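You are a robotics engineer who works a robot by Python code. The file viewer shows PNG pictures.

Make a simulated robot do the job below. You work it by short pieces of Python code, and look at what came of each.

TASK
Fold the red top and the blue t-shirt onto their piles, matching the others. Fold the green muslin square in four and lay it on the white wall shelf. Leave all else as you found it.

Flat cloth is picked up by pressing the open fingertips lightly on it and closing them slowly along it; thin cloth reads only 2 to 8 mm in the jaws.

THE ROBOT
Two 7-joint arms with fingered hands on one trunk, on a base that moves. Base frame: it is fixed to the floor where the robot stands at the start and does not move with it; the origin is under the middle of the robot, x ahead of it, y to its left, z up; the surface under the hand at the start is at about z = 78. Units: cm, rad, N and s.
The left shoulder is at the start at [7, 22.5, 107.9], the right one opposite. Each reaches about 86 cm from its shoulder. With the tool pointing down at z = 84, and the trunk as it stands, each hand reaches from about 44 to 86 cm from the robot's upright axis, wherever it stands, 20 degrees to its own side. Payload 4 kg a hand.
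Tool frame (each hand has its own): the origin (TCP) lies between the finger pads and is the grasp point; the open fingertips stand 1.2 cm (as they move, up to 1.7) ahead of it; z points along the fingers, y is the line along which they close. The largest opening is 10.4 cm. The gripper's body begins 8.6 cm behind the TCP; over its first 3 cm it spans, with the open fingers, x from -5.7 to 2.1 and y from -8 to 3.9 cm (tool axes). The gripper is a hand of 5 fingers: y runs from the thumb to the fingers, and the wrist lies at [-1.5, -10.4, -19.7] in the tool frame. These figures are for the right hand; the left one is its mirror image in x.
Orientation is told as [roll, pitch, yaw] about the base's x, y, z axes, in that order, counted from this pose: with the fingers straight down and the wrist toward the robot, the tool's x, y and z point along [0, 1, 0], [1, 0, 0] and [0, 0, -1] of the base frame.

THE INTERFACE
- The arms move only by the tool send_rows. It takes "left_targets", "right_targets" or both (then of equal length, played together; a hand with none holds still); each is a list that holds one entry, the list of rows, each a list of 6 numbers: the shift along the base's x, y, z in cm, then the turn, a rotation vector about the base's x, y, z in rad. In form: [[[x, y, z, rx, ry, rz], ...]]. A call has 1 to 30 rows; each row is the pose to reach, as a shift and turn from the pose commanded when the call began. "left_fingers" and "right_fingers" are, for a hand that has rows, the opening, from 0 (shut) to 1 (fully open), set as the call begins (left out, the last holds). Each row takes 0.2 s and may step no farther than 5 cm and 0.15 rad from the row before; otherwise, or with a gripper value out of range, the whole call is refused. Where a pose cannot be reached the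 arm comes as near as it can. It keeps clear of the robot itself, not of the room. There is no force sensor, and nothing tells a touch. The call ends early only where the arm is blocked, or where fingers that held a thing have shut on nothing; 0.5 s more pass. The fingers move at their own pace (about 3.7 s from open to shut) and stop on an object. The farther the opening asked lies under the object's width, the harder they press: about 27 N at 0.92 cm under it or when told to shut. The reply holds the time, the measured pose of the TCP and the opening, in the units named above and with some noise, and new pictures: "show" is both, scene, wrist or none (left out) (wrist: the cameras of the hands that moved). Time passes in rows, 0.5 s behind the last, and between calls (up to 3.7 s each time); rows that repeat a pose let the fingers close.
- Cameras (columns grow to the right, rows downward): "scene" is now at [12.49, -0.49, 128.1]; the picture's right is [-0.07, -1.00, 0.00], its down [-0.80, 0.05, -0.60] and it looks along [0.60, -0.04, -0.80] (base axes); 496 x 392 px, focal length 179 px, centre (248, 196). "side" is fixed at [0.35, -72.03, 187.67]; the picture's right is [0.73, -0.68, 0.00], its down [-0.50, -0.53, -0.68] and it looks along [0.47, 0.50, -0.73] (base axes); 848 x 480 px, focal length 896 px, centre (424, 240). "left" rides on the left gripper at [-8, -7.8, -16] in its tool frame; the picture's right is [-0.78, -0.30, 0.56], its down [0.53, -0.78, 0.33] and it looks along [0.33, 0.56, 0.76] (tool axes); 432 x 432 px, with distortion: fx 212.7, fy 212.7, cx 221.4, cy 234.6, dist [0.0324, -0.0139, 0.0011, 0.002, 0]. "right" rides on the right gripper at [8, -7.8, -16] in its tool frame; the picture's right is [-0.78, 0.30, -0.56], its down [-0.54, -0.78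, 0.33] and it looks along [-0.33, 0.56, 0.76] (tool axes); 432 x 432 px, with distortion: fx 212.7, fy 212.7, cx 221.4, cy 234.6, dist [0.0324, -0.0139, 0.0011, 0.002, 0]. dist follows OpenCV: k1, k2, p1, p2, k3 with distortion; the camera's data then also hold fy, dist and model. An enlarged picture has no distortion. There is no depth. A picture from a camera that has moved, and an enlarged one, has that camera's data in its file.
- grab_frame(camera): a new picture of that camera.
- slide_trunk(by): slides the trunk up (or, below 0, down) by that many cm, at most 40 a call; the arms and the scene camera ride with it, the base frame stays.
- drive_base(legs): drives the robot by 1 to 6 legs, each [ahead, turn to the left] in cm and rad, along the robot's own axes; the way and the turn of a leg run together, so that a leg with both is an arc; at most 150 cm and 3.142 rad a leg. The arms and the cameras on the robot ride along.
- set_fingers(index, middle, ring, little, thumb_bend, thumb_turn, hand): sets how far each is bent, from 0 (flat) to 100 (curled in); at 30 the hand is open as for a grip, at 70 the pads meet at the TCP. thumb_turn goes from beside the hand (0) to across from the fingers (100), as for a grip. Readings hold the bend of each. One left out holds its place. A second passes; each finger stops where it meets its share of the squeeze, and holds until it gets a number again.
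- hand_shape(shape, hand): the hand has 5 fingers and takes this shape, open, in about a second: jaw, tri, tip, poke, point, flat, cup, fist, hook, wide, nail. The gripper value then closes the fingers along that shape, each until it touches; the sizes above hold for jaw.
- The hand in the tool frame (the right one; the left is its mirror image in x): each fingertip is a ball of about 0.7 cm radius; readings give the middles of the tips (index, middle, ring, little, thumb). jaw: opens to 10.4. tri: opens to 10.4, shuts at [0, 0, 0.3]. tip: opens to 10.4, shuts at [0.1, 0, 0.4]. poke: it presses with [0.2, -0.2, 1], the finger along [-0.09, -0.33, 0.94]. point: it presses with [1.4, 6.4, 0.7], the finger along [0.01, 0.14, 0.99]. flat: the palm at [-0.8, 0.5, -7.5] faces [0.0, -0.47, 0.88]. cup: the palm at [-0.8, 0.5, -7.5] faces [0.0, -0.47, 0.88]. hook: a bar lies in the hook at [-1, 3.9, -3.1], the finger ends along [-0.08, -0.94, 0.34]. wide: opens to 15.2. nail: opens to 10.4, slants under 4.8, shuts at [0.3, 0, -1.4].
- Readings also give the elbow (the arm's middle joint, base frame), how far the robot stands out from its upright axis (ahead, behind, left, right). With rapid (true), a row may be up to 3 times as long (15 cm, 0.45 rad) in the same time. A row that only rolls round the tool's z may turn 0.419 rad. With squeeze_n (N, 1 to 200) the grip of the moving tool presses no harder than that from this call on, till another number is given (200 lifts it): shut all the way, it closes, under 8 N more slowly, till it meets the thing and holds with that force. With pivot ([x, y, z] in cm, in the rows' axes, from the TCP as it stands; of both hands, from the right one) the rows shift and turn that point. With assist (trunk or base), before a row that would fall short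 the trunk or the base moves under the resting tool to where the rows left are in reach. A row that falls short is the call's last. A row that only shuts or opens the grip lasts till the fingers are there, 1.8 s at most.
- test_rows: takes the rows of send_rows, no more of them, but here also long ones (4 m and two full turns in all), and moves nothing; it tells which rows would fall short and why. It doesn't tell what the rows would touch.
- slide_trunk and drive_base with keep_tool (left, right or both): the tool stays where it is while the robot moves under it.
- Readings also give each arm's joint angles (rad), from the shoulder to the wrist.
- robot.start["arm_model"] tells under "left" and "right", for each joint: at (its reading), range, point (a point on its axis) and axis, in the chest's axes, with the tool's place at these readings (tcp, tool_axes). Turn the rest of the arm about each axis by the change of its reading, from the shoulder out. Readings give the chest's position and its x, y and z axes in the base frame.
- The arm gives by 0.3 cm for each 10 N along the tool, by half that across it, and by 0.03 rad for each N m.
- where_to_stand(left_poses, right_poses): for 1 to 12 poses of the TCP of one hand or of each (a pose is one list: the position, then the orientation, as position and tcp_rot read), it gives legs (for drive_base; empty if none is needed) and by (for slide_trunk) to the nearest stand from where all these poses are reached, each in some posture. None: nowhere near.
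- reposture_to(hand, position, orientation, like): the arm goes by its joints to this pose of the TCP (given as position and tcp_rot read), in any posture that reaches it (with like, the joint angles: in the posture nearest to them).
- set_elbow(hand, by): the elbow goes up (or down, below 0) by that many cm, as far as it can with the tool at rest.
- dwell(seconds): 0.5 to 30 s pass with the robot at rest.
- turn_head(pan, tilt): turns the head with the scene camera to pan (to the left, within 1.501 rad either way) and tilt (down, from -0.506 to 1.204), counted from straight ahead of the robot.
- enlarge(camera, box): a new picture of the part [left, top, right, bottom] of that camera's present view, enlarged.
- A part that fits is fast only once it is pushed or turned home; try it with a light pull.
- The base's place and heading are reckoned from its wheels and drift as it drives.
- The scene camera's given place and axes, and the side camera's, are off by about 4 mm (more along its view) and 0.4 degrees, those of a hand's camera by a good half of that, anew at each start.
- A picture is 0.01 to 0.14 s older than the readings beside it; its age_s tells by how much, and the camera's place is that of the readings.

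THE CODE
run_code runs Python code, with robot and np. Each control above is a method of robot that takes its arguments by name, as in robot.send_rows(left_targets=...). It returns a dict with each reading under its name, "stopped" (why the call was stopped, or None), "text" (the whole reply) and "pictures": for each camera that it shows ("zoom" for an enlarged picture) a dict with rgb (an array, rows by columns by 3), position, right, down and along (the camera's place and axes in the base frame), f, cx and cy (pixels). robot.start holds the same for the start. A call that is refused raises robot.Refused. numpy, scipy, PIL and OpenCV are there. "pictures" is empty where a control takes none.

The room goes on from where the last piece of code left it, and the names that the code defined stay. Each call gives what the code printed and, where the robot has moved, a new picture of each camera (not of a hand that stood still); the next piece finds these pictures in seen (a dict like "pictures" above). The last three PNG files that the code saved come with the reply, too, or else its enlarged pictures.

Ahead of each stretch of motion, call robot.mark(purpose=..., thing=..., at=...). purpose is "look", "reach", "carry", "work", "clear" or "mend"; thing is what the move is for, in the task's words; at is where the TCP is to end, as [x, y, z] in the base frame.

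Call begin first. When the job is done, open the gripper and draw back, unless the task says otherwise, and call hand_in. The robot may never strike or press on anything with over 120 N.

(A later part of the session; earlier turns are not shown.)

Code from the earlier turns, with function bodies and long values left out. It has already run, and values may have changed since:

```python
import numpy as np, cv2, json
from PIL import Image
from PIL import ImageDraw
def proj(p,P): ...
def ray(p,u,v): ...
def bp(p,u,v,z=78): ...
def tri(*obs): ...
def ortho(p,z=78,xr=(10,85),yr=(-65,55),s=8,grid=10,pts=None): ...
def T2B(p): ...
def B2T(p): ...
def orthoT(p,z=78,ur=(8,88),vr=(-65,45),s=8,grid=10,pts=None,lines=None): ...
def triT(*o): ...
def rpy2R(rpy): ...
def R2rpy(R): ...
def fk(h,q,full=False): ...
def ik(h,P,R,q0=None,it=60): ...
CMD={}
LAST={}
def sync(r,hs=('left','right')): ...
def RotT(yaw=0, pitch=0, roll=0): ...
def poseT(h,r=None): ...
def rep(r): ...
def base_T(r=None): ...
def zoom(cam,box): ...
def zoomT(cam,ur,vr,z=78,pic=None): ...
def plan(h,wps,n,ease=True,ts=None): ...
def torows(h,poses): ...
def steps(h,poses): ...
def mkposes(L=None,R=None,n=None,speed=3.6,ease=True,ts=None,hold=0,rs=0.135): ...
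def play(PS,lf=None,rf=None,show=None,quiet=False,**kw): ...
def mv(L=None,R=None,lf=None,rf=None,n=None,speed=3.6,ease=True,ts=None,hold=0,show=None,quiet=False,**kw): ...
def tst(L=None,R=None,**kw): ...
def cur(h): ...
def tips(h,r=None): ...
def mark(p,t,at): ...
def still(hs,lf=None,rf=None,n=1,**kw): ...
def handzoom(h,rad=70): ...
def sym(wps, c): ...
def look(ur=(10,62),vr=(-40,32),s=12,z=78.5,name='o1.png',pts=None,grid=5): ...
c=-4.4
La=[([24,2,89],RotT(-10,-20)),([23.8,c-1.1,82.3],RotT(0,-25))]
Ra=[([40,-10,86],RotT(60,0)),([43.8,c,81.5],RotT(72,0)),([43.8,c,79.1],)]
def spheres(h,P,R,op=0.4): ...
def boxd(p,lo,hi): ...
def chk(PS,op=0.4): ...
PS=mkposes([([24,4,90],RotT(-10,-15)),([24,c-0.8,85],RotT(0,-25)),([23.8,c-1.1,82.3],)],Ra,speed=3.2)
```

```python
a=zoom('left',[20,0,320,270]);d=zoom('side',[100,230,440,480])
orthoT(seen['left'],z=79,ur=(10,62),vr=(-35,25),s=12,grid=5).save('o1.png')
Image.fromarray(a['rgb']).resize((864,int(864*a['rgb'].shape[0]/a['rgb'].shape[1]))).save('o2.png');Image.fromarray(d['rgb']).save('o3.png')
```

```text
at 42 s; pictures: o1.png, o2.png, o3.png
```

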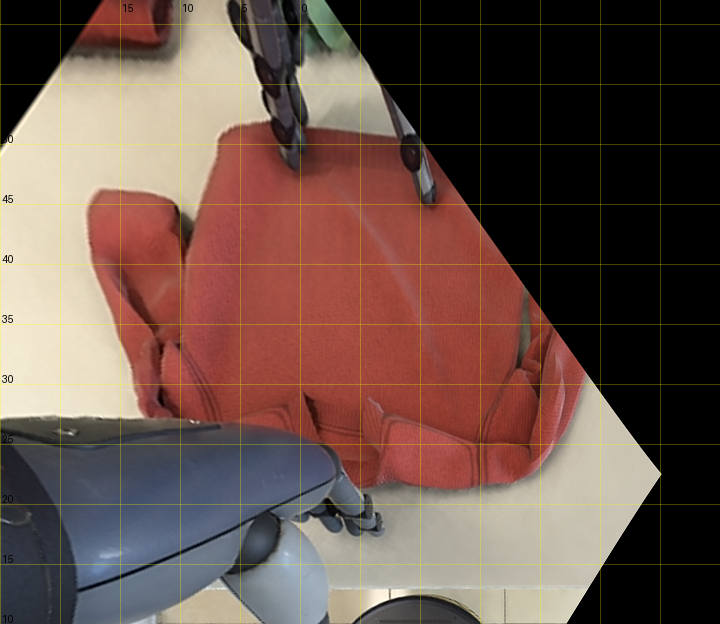

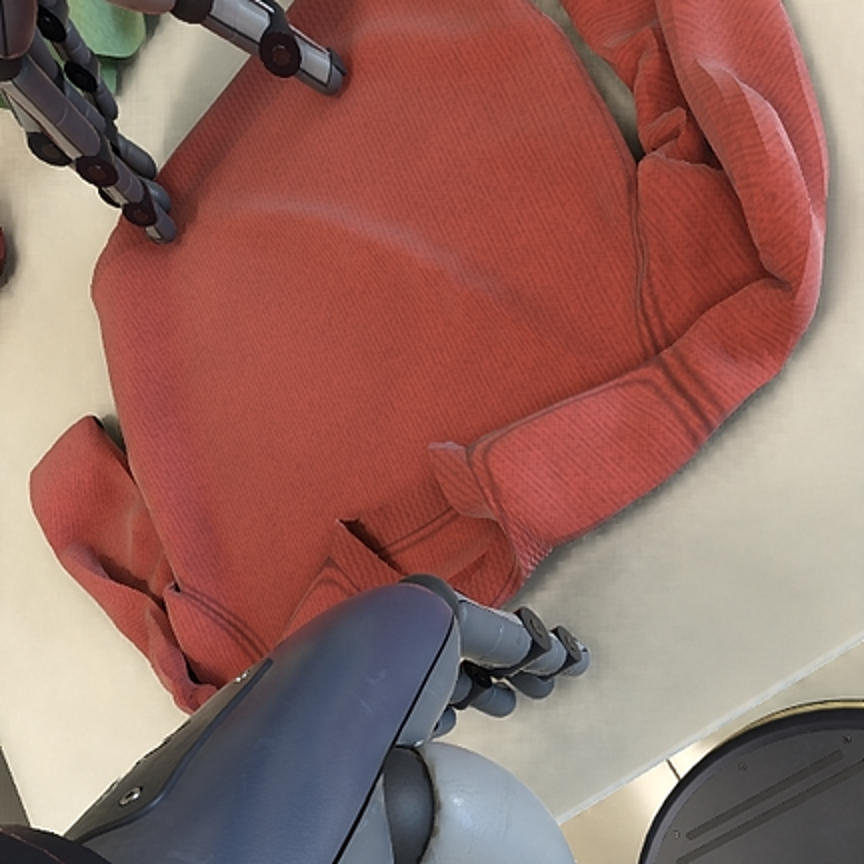

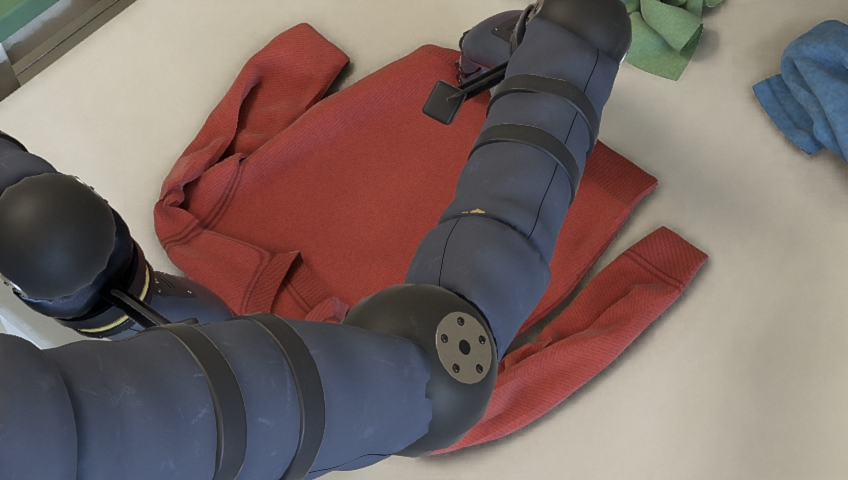

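```python
print(a['rgb'].shape)
k=a['rgb'].shape[1]/864
print('L tip',triT((a,340*k,521*k),(d,299,251)))
print('L base',triT((a,330*k,557*k),(d,266,252)))
print('L armpit',triT((a,172*k,584*k),(d,241,154)))
print('L cuff fold inner',triT((a,94*k,416*k),(d,349,58)))
print('L cuff fold outer',triT((a,31*k,480*k),(d,304,23)))
print('hem L',triT((a,95*k,265*k),(d,428,44)))
b=zoom('right',[0,0,260,220]);Image.fromarray(b['rgb']).resize((864,int(864*b['rgb'].shape[0]/b['rgb'].shape[1]))).save('o2.png')
zz=look()
```

```text
(432, 432, 3)
L tip (array([30.29,  0.93, 78.12]), [0.55, 0.55])
L base (array([28.13,  1.56, 79.68]), [0.78, 0.78])
L armpit (array([34.54, 12.01, 77.97]), [0.44, 0.44])
L cuff fold inner (array([47.34, 12.65, 77.56]), [0.52, 0.52])
L cuff fold outer (array([47.79, 18.91, 77.81]), [0.22, 0.22])
hem L (array([51.15,  6.29, 79.65]), [0.94, 0.94])
at 42 s; pictures: o2.png, o1.png
```

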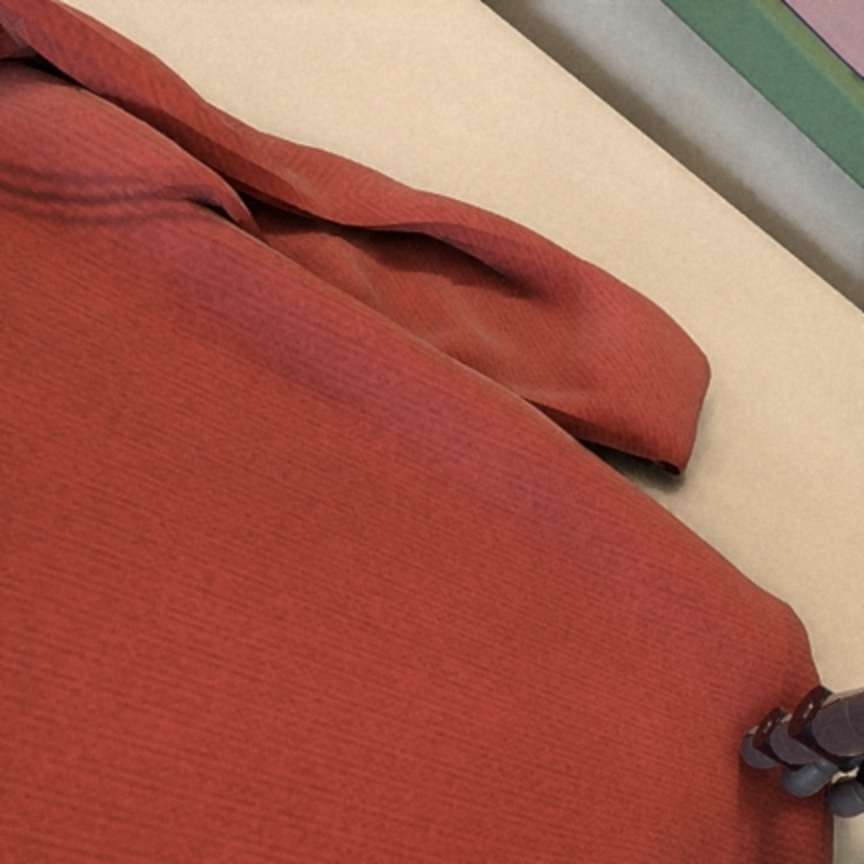

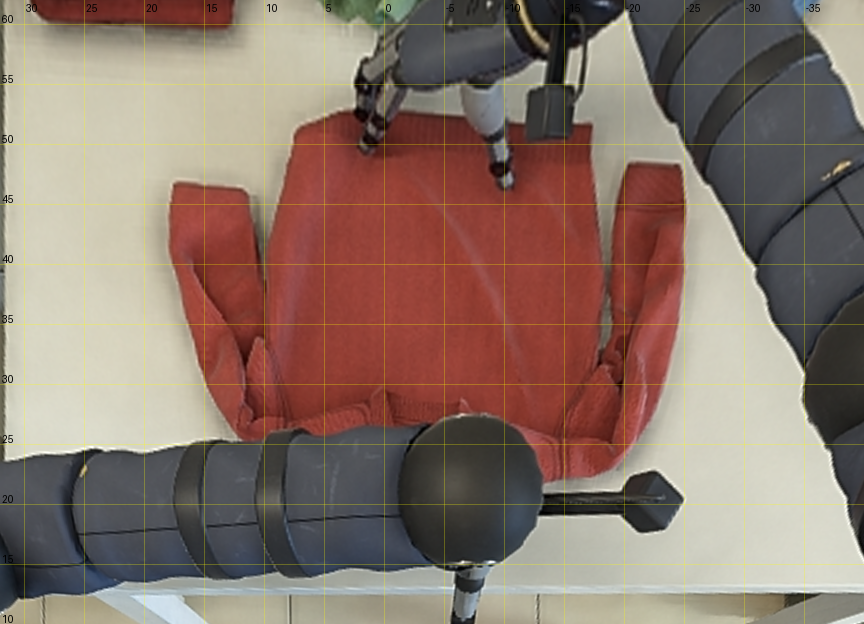

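```python
mark('mend','red top',[44,-22.3,79.3])
L=[([14,-4,87],RotT(-5,-22)),([30,10,88],RotT(-50,-8)),([42.5,14.5,83],RotT(-85,0)),([42.8,14.6,79.1],)]
R=[([48.5,-5,83],RotT(73,0)),([46,-16,85],RotT(80,0)),([44,-22.3,82.5],RotT(88,0)),([44,-22.3,79.0],)]
PS=mkposes(L,R,ts=[1,3,5,6]);chk(PS,.6)
tst(L+[([40,22,82],RotT(-60)),([35,27.5,82],RotT(-35))],R+[([42,-32,82],RotT(60)),([36.5,-39.5,82],RotT(35))],ts=[1,3,5,6,7.5,9])
r=play(PS,0.45,0.42)
print(tips('left'),tips('right'))
```

```text
clear: hands 15.4 shelf 6.3 table(body) 2.9 wall 28.2
36 rows: every row is in reach
t 47.3 stopped: None
  left [42.76 14.53 79.34] [-84.8   0.4  -0.1] err [-0.04 -0.07  0.24] w 4.67 elb [ 17.  39. 108.]
  right [ 44.01 -22.28  79.26] [88.   0.3 -0.3] err [0.01 0.02 0.26] w 4.39 elb [ 15. -36. 104.]
[[42.46 11.51 78.99]
 [44.15 11.53 78.96]
 [45.68 11.71 79.24]
 [47.25 11.62 80.55]
 [42.52 17.61 78.97]] [[ 43.52 -19.38  78.86]
 [ 45.21 -19.49  79.  ]
 [ 46.85 -19.38  79.38]
 [ 48.44 -19.29  80.5 ]
 [ 43.9  -25.26  78.95]]
at 47 s; pictures: scene, right, left, side
```

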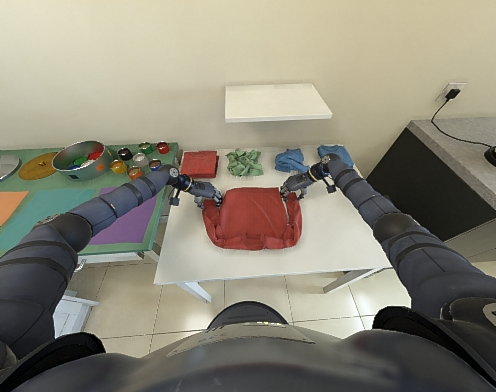

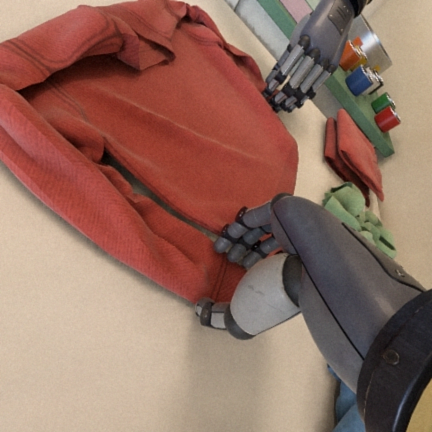

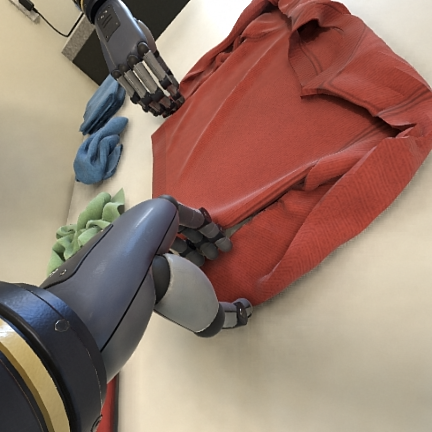

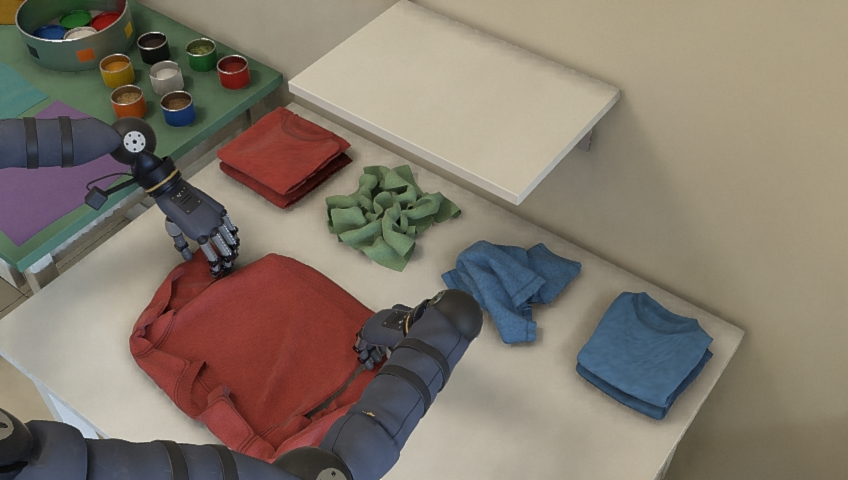

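```python
r=still(['left','right'],0,0,n=1)
L=[([42.5,16,82],RotT(-82)),([40,22,83],RotT(-60)),([35,27,83],RotT(-35))]
R=[([44,-24,82],RotT(85)),([42,-32,83],RotT(60)),([36.5,-39,83],RotT(35))]
r=mv(L,R,speed=2.6)
zz=look(vr=(-48,36),s=10)
```

```text
t 50.2 stopped: None
  left [42.7  14.57 79.4 ] [-84.8   0.3  -0.1] err [-0.1  -0.03  0.3 ] w 0.0 elb [ 17.  39. 108.]
  right [ 44.02 -22.28  79.37] [88.   0.2 -0.4] err [0.02 0.02 0.37] w 0.0 elb [ 15. -36. 104.]
t 52.7 stopped: None
  left [35.01 26.94 83.14] [-34.9   0.2  -0. ] err [ 0.01 -0.06  0.14] w 0.0 elb [  5.  53. 114.]
  right [ 36.48 -39.04  83.14] [35.1  0.3  0.1] err [-0.02 -0.04  0.14] w 0.0 elb [ -2. -50. 109.]
at 53 s; pictures: scene, right, left, side, o1.png
```

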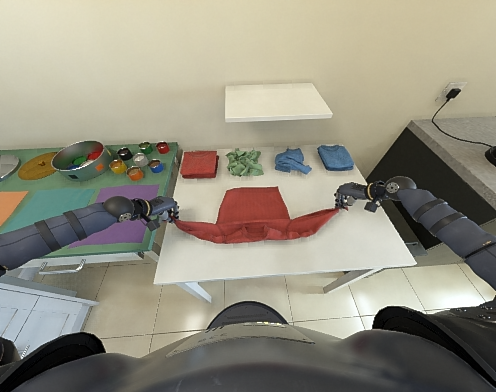

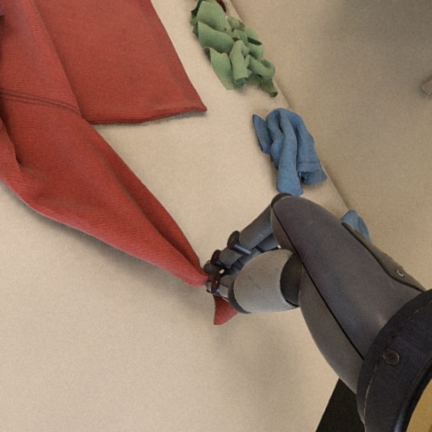

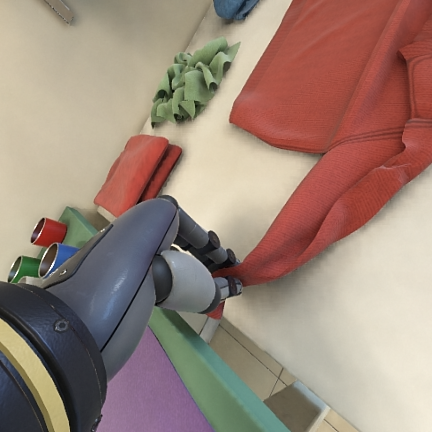

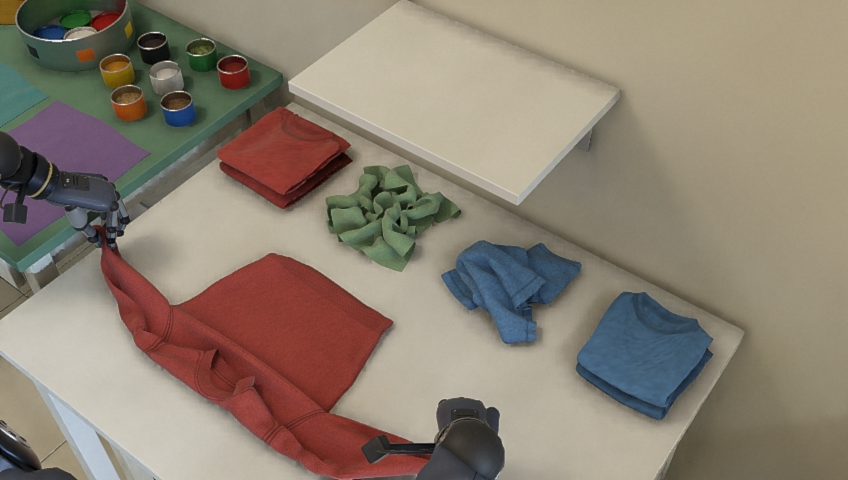

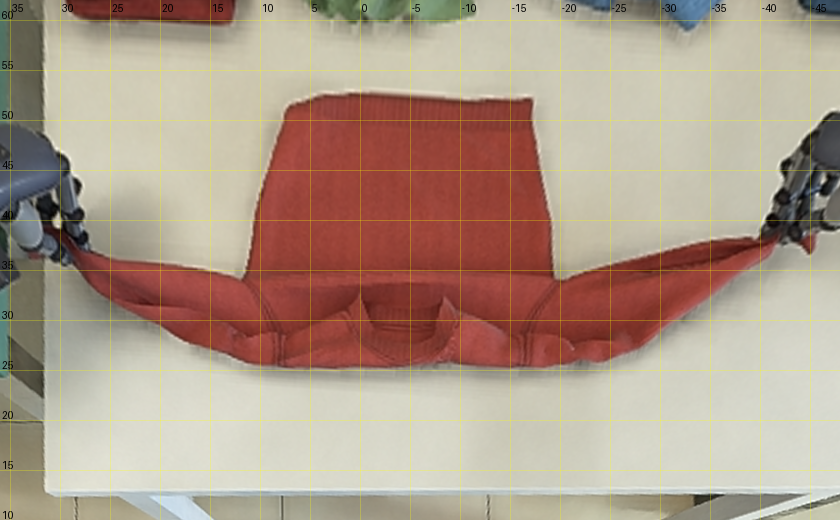

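```python
L=[([31,27,81.5],RotT(-25)),([30.5,26,80.3],RotT(-25))]
R=[([31.5,-39,81.5],RotT(25)),([31.5,-38,80.3],RotT(25))]
r=mv(L,R,speed=2.0)
zz=look(vr=(-48,36),s=10)
d=zoom('side',[100,270,400,480]);Image.fromarray(d['rgb']).save('o2.png')
```

```text
t 54.7 stopped: None
  left [30.48 25.95 80.42] [-25.    0.1   0. ] err [-0.02 -0.05  0.12] w 0.0 elb [  3.  53. 112.]
  right [ 31.49 -37.98  80.44] [24.9 -0.   0.1] err [-0.01  0.02  0.14] w 0.0 elb [ -5. -52. 111.]
at 55 s; pictures: scene, right, left, side, o1.png, o2.png
```

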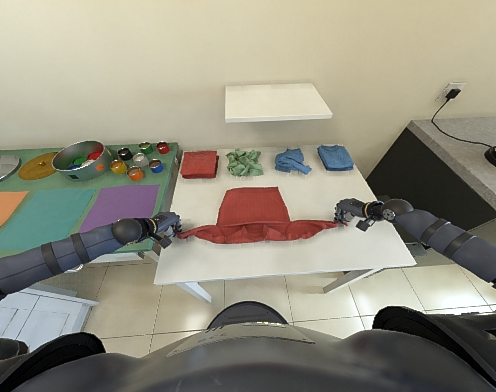

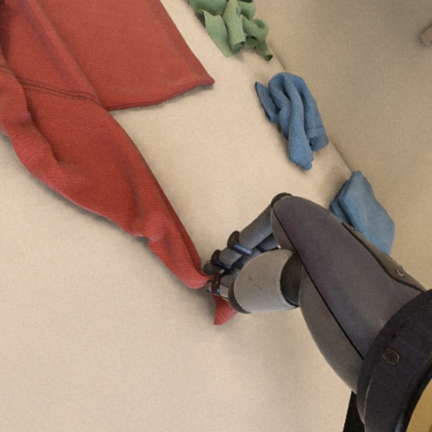

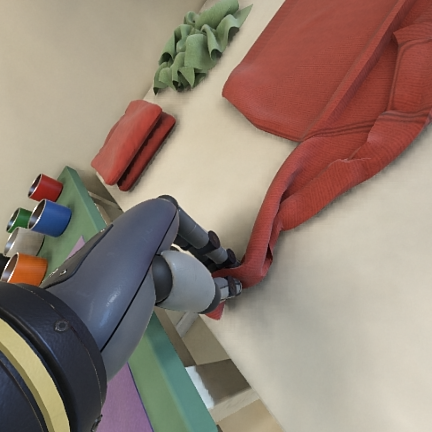

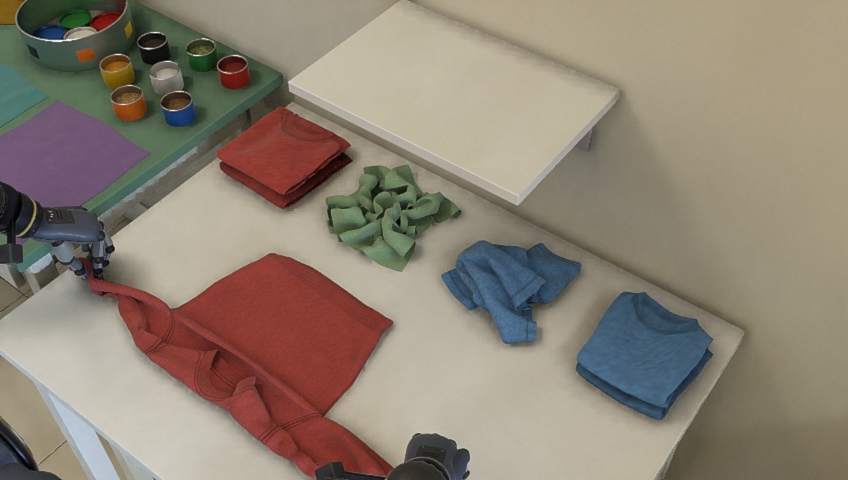

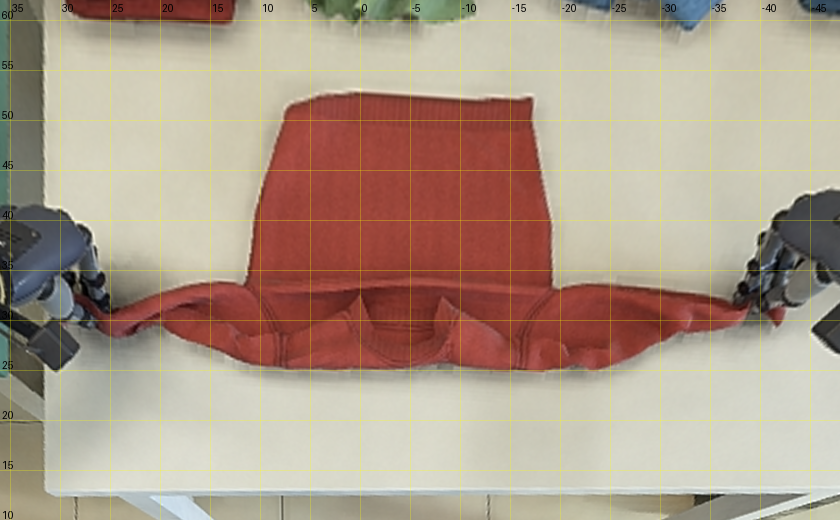

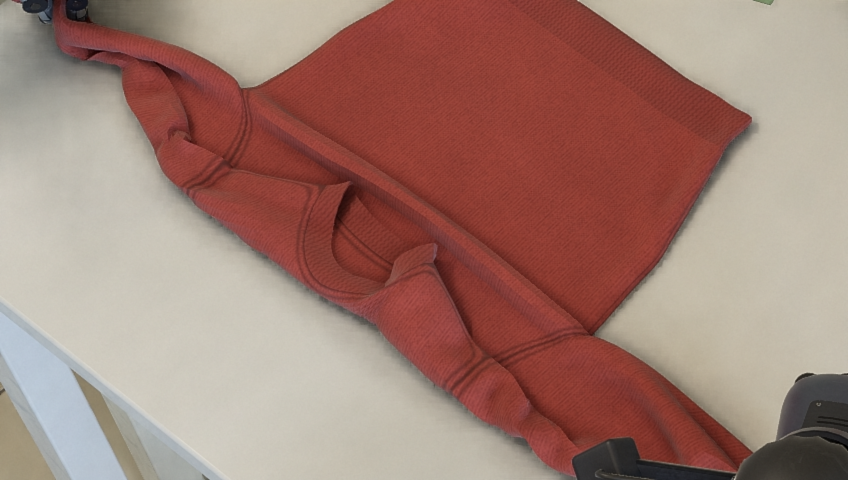

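```python
def big(p,name,w=900,marks=None):
    I=Image.fromarray(p['rgb']);k=w/I.width;I=I.resize((w,int(I.height*k)),Image.BICUBIC)
    if marks is not None:
        D=ImageDraw.Draw(I)
        for m in marks:
            x,y=proj(p,T2B(m))*k;D.ellipse([x-4,y-4,x+4,y+4],outline=(0,255,255))
    I.save(name);return k
e=zoom('scene',[205,180,305,255]);ke=big(e,'o1.png',992);print(ke)
d2=zoom('side',[170,320,310,440]);big(d2,'o2.png',d2['rgb'].shape[1]);print(d2['rgb'].shape)
```

```text
2.0
(480, 848, 3)
at 55 s; pictures: o1.png, o2.png
```

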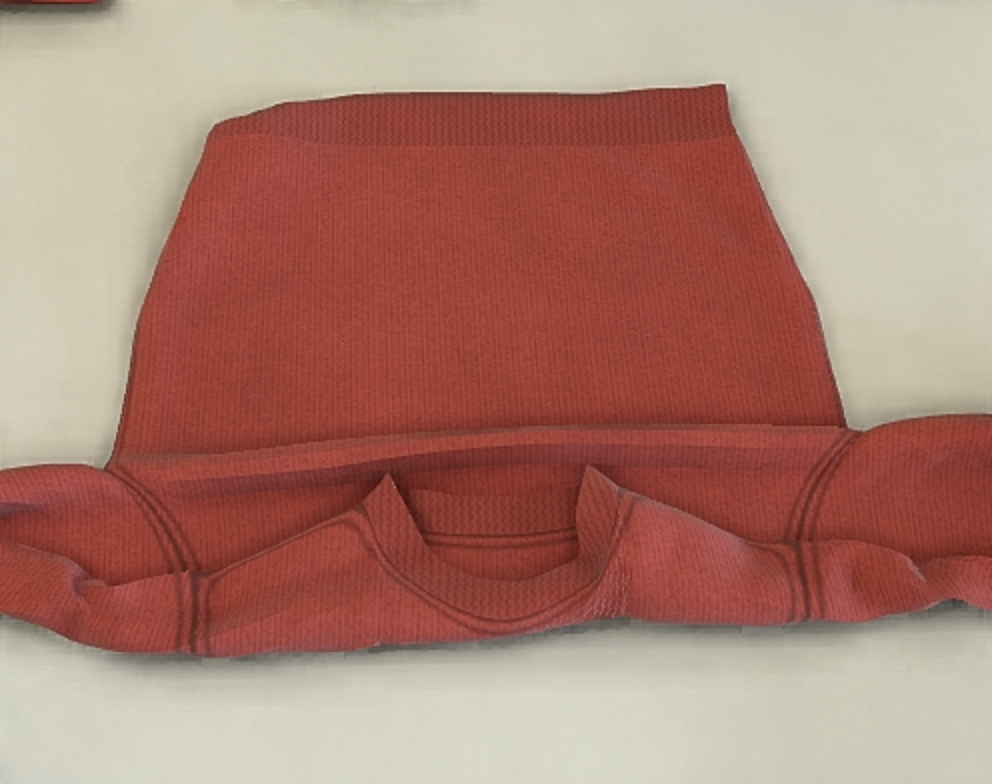

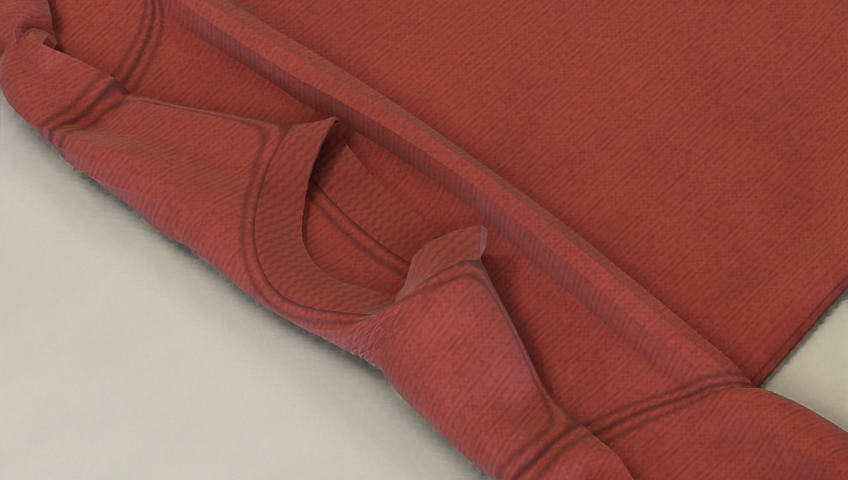

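```python
for n,(p,q) in {'tipL':((389,473),(336,117)),'tipR':((591,464),(484,226)),'baseL':((358,506),(279,126)),'baseR':((622,495),(480,265)),'seamL':((188,571),(122,90)),'seamR':((800,542),(572,423)),'pitR':((852,430),(750,385))}.items():
    print(n,triT((e,p[0]/2,p[1]/2),(d2,*q)))
print('hemR',triT((e,725/2,85/2),(d,752,119)))
print('pitL',triT((e,109/2,468/2),(d,243,89)))
```

```text
tipL (array([31.97,  0.09, 80.15]), [0.26, 0.26])
tipR (array([31.52, -7.98, 80.73]), [0.26, 0.26])
baseL (array([30.43,  1.38, 80.34]), [0.19, 0.19])
baseR (array([30.18, -9.04, 80.71]), [0.33, 0.33])
seamL (array([28.63,  8.17, 79.07]), [0.13, 0.13])
seamR (array([ 27.75, -15.78,  80.28]), [0.18, 0.18])
pitR (array([ 33.02, -19.17,  79.23]), [0.15, 0.15])
hemR (array([ 52.  , -17.04,  79.18]), [0.27, 0.27])
pitL (array([32.97, 11.33, 80.15]), [0.28, 0.28])
at 55 s; pictures: none, as the robot has not moved
```

```python
mark('mend','red top',[32.3,-3.9,79.3])
r=still(['left','right'],0.35,0.35,n=1,quiet=True)
L=[([30.5,26,85],RotT(-28)),([42,12,88],RotT(-55)),([47.3,-2.5,83],RotT(-70)),([47.5,-3,78.9],)]
R=[([31.5,-38,85],RotT(28)),([32,-20,88],RotT(62)),([32.4,-4.3,84],RotT(90)),([32.4,-3.9,79.25],)]
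PS=mkposes(L,R,ts=[1,3.5,6,7.3]);chk(PS,1)
tst(L+[L[-1]],R+[([15,-3.9,79.25],)],ts=[1,3.5,6,7.3,11])
```

```text
clear: hands 1.6 shelf 8.5 table(body) 2.8 wall 28.8
32 rows: every row is in reach
at 56 s; pictures: scene, right, left, side
```

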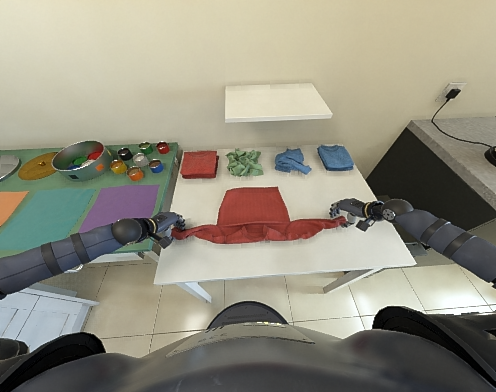

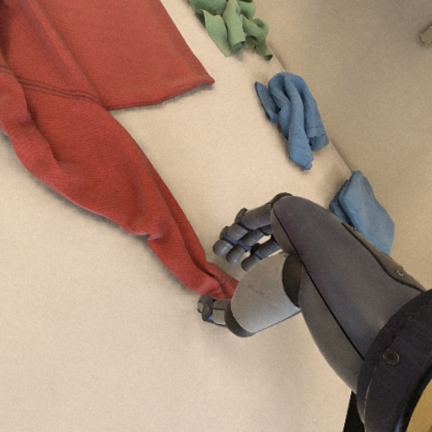

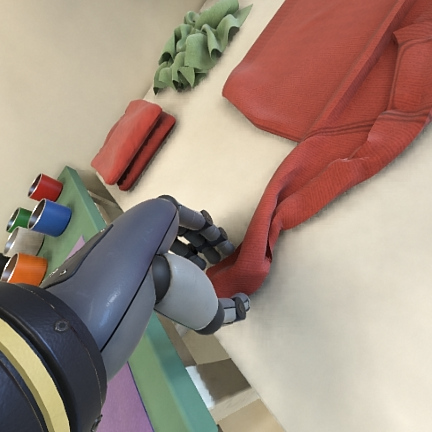

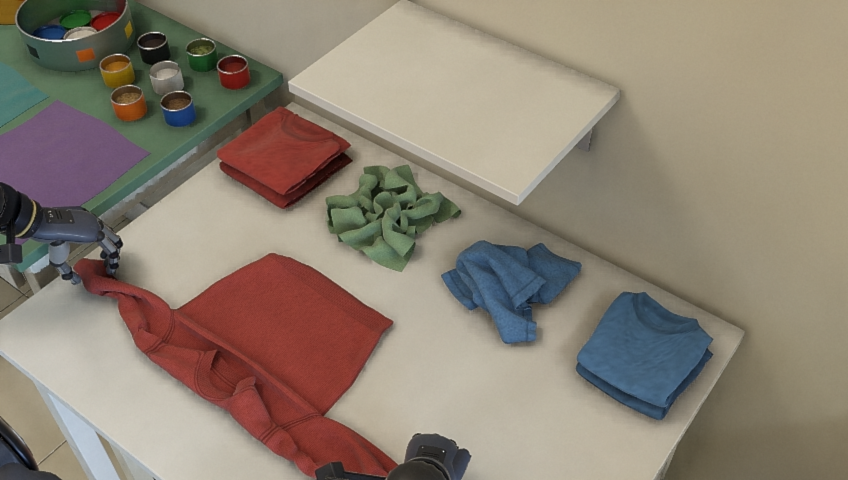

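```python
r=play(PS,1,1)
print(tips('left'),tips('right'))
a=handzoom('right',130);big(a,'o1.png',800)
```

```text
t 60.8 stopped: None
  left [47.53 -3.04 79.25] [-70.    0.4   0. ] err [ 0.03 -0.04  0.35] w 9.75 elb [ 21.  25. 107.]
  right [32.31 -3.91 79.44] [89.7 -0.1 -0. ] err [-0.09 -0.01  0.19] w 9.66 elb [ 11. -35. 100.]
[[48.99 -8.61 79.04]
 [50.69 -8.2  78.83]
 [52.11 -7.73 79.35]
 [53.48 -6.81 81.2 ]
 [45.5   2.52 79.07]] [[31.75  1.52 79.1 ]
 [33.41  1.99 79.01]
 [35.16  2.   79.38]
 [36.63  1.77 81.4 ]
 [32.34 -9.8  79.38]]
at 61 s; pictures: scene, right, left, side, o1.png
```

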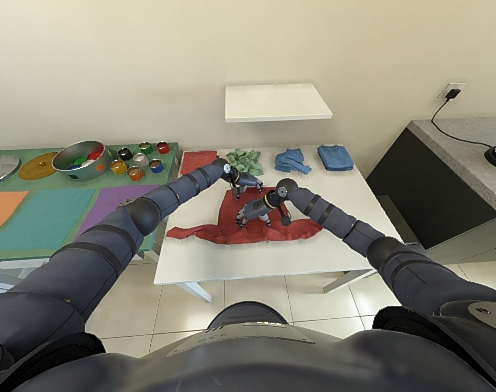

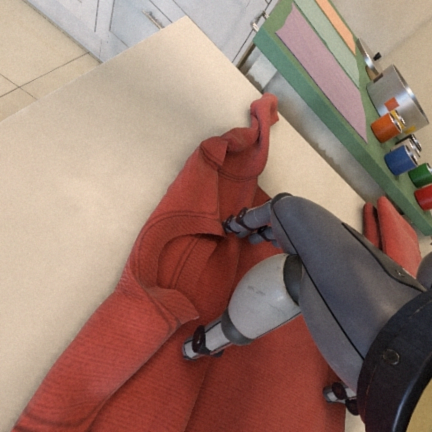

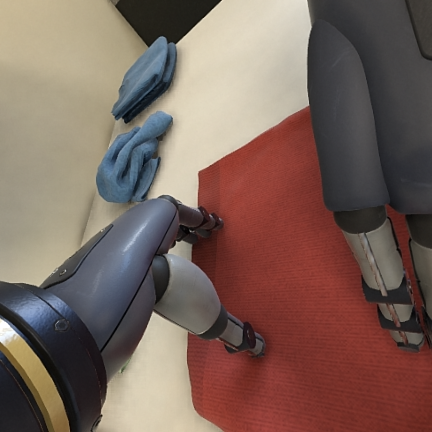

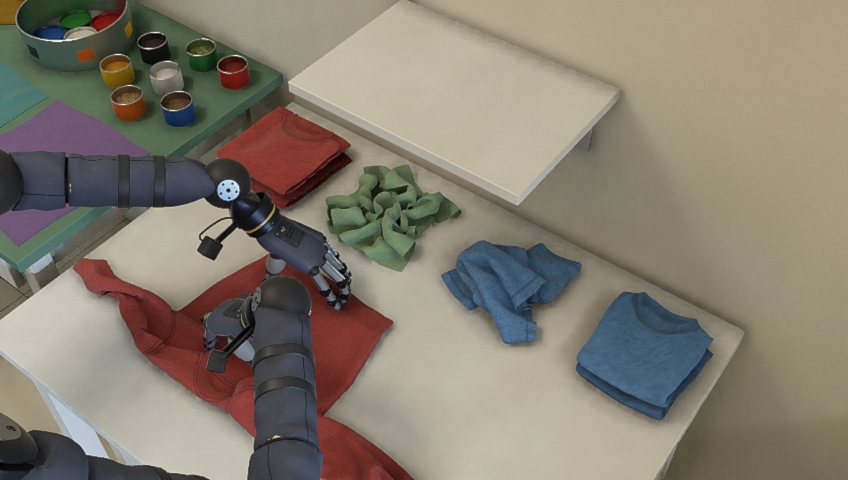

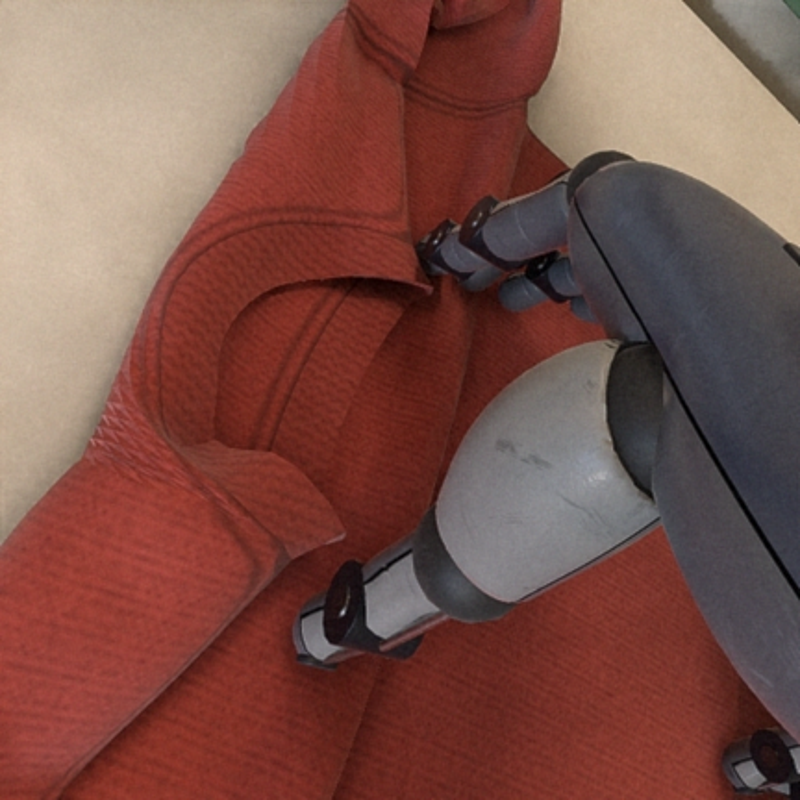

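```python
r=mv(None,[([19,-3.9,79.25],)],speed=1.5)
a=handzoom('right',150);big(a,'o1.png',800)
```

```text
t 65.5 stopped: None
  left [47.54 -3.07 79.23] [-70.    0.4   0. ] err [ 0.04 -0.07  0.33] w 9.73 elb [ 21.  25. 107.]
  right [18.95 -3.96 79.37] [89.7 -0.1 -0.1] err [-0.05 -0.06  0.12] w 9.66 elb [  3. -40.  99.]
at 66 s; pictures: scene, right, side, o1.png
```

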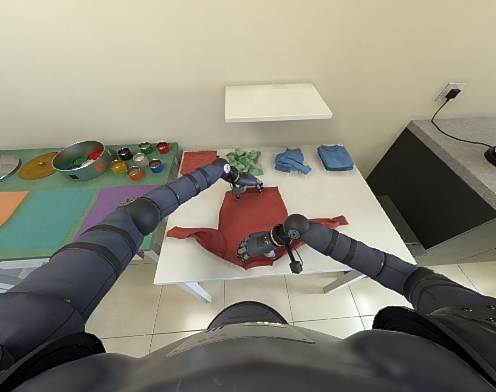

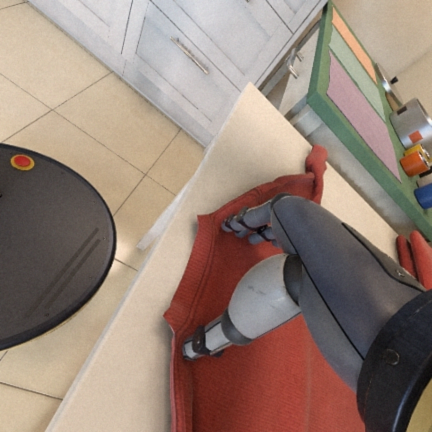

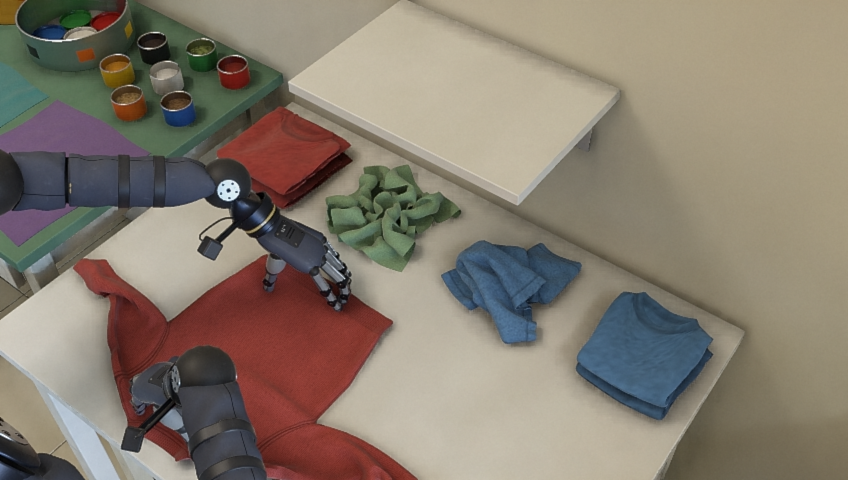

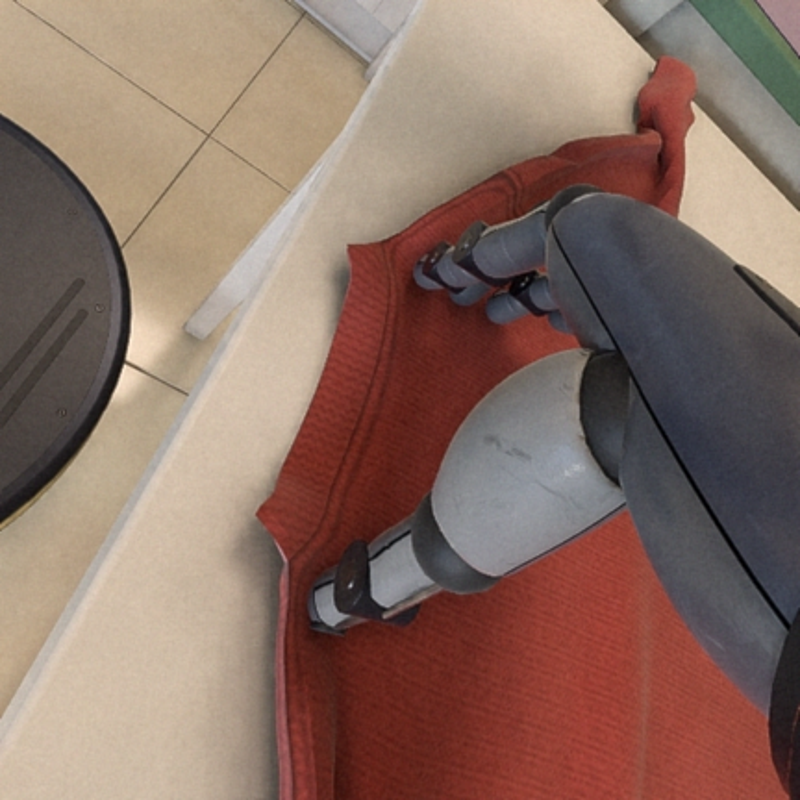

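```python
r=mv(None,[([15.3,-4.4,79.25],)],speed=1.5,quiet=True)
mark('clear','red top',[22,-28,92])
L=[([47.5,-3,84],RotT(-70)),([42,14,91],RotT(-70))]
R=[([15.3,-5,84],RotT(90)),([20,-20,91],RotT(85)),([32,-36,92],RotT(80))]
PS=mkposes(L,R);chk(PS,1)
r=play(PS,0.4,0.4)
zz=look(vr=(-48,36),s=10)
```

```text
clear: hands 14.8 shelf 7.4 table(body) 3.5 wall 28.8
t 72.3 stopped: None
  left [41.94 14.01 91.05] [-70.1  -0.   -0.1] err [-0.06  0.01  0.05] w 3.96 elb [ 16.  44. 113.]
  right [ 31.97 -36.06  92.09] [80.1  0.1  0.2] err [-0.03 -0.06  0.09] w 4.09 elb [  1. -51. 112.]
at 72 s; pictures: scene, right, left, side, o1.png
```

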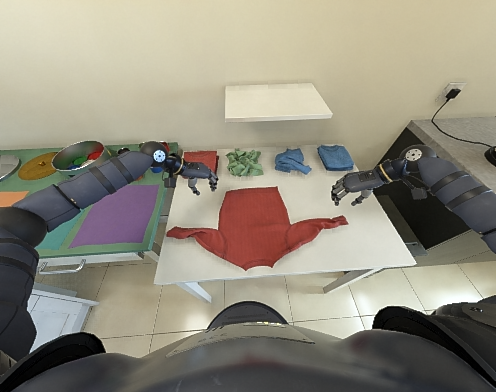

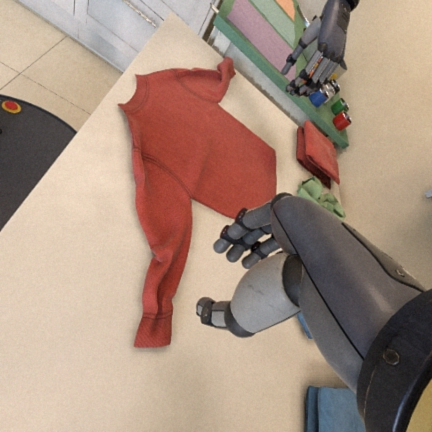

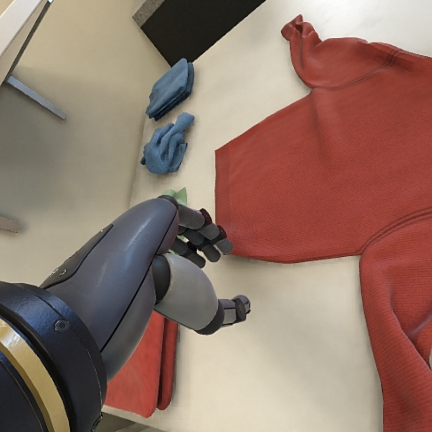

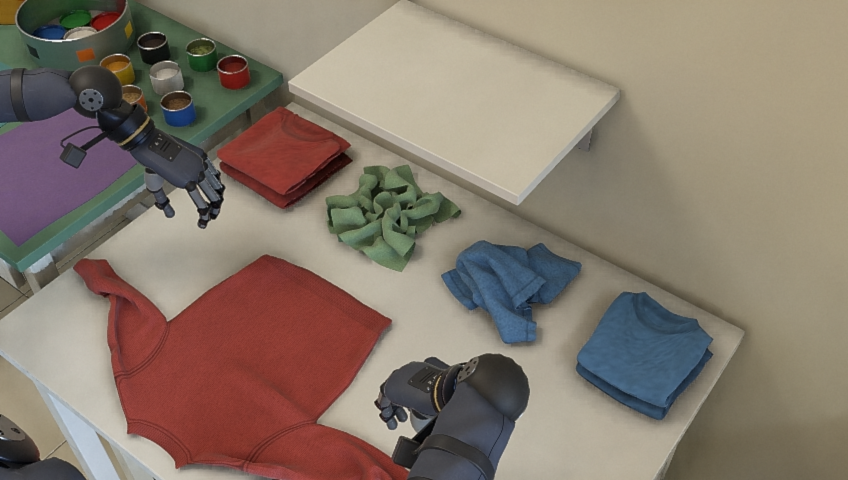

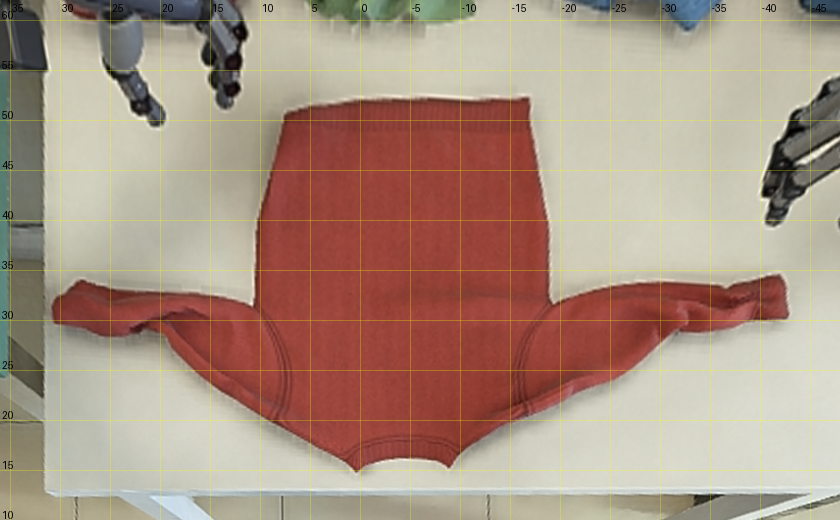

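```python
mark('reach','red top',[49.6,-15.2,79.3])
L=[([33,-3,89],RotT(-80)),([25.8,-18.5,83.5],RotT(-88)),([25.3,-20,79.0],)]
R=[([42,-26,88],RotT(84)),([49.3,-16,83],RotT(86)),([49.6,-15.2,78.95],)]
ts=[1,2,2.6]
PS=mkposes(L,R,ts=ts,speed=3.4);chk(PS,.4)
tst(L+[([25.3,-14,86],RotT(-88,15)),([25.3,-6,81.5],RotT(-88,30))],R+[([49.6,-12.5,82.5],RotT(86,-15)),([49.6,-8.8,81],RotT(86,-30))],ts=ts+[3.6,4.6])
r=play(PS,0.4,0.3)
print(tips('left'),tips('right'))
```

```text
clear: hands 8.2 shelf 3.9 table(body) 2.9 wall 27.5
30 rows: every row is in reach
t 76.6 stopped: None
  left [ 25.27 -20.06  79.34] [-87.8   0.2   0.2] err [-0.03 -0.06  0.34] w 4.03 elb [ 20.  20. 105.]
  right [ 49.55 -15.15  79.28] [85.8 -0.  -0.3] err [-0.05  0.05  0.33] w 3.2 elb [ 20. -28. 107.]
[[ 24.81 -22.85  78.91]
 [ 26.49 -22.69  78.9 ]
 [ 28.09 -22.77  79.38]
 [ 29.65 -22.98  80.54]
 [ 25.16 -17.2   79.03]] [[ 49.14 -12.9   78.83]
 [ 50.82 -12.96  79.03]
 [ 52.45 -12.96  79.23]
 [ 53.99 -12.94  80.48]
 [ 49.4  -17.5   78.92]]
at 77 s; pictures: scene, right, left, side
```

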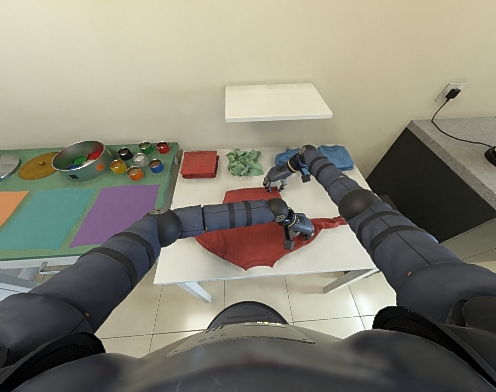

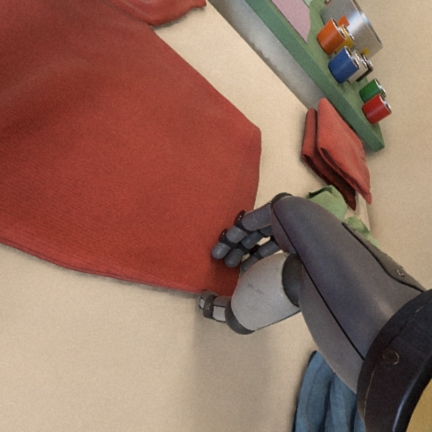

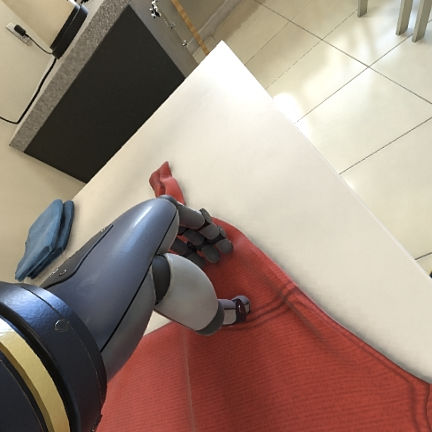

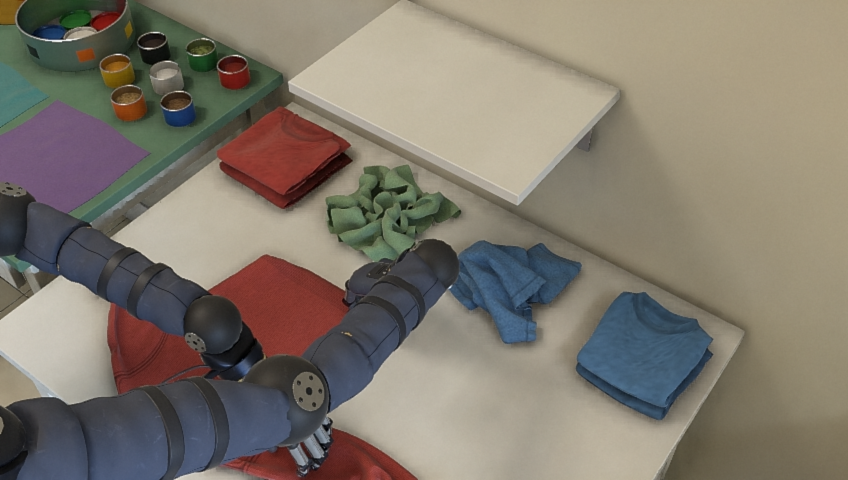

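```python
def pinch(shift,extra=2):
    """shift: {hand: table-frame shift spread over the closing time}"""
    PS={};N=0
    ns={h:max(2,LAST['r'][h+'_grip_width']/2.8/0.2) for h in shift}
    N=int(np.ceil(max(ns.values())))+extra
    for h,s in shift.items():
        PS[h]=[(CMD[h][0]+T2B(s)*min(1,(i+1)/ns[h]),CMD[h][1]) for i in range(N)]
    return play(PS,0 if 'left' in shift else None,0 if 'right' in shift else None)
r=pinch({'left':[0,2.0,0],'right':[0,1.4,0]})
mark('work','red top',[25.3,-6.5,81.5])
r=mv([([25.3,-16.5,83],RotT(-88,5)),([25.3,-13,85.3],RotT(-88,15))],[([49.6,-13.3,81],RotT(86,-5)),([49.6,-12,82],RotT(86,-15))],speed=2)
a=handzoom('right',110);b=handzoom('left',110)
```

```text
t 79.2 stopped: None
  left [ 25.21 -18.17  79.38] [-87.8   0.3   0.2] err [-0.09 -0.17  0.38] w 0.0 elb [ 20.  22. 105.]
  right [ 49.59 -13.75  79.32] [85.8  0.1  0. ] err [-0.01  0.05  0.37] w 0.0 elb [ 21. -27. 107.]
t 80.9 stopped: None
  left [ 25.35 -13.04  85.42] [-87.8  15.2   0. ] err [ 0.05 -0.04  0.12] w 0.0 elb [ 18.  32. 105.]
  right [ 49.61 -12.07  82.09] [ 85.9 -15.2   0.1] err [ 0.01 -0.07  0.09] w 0.0 elb [ 22. -27. 109.]
at 81 s; pictures: scene, right, left, side, 117_zoom.png, 119_zoom.png
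```

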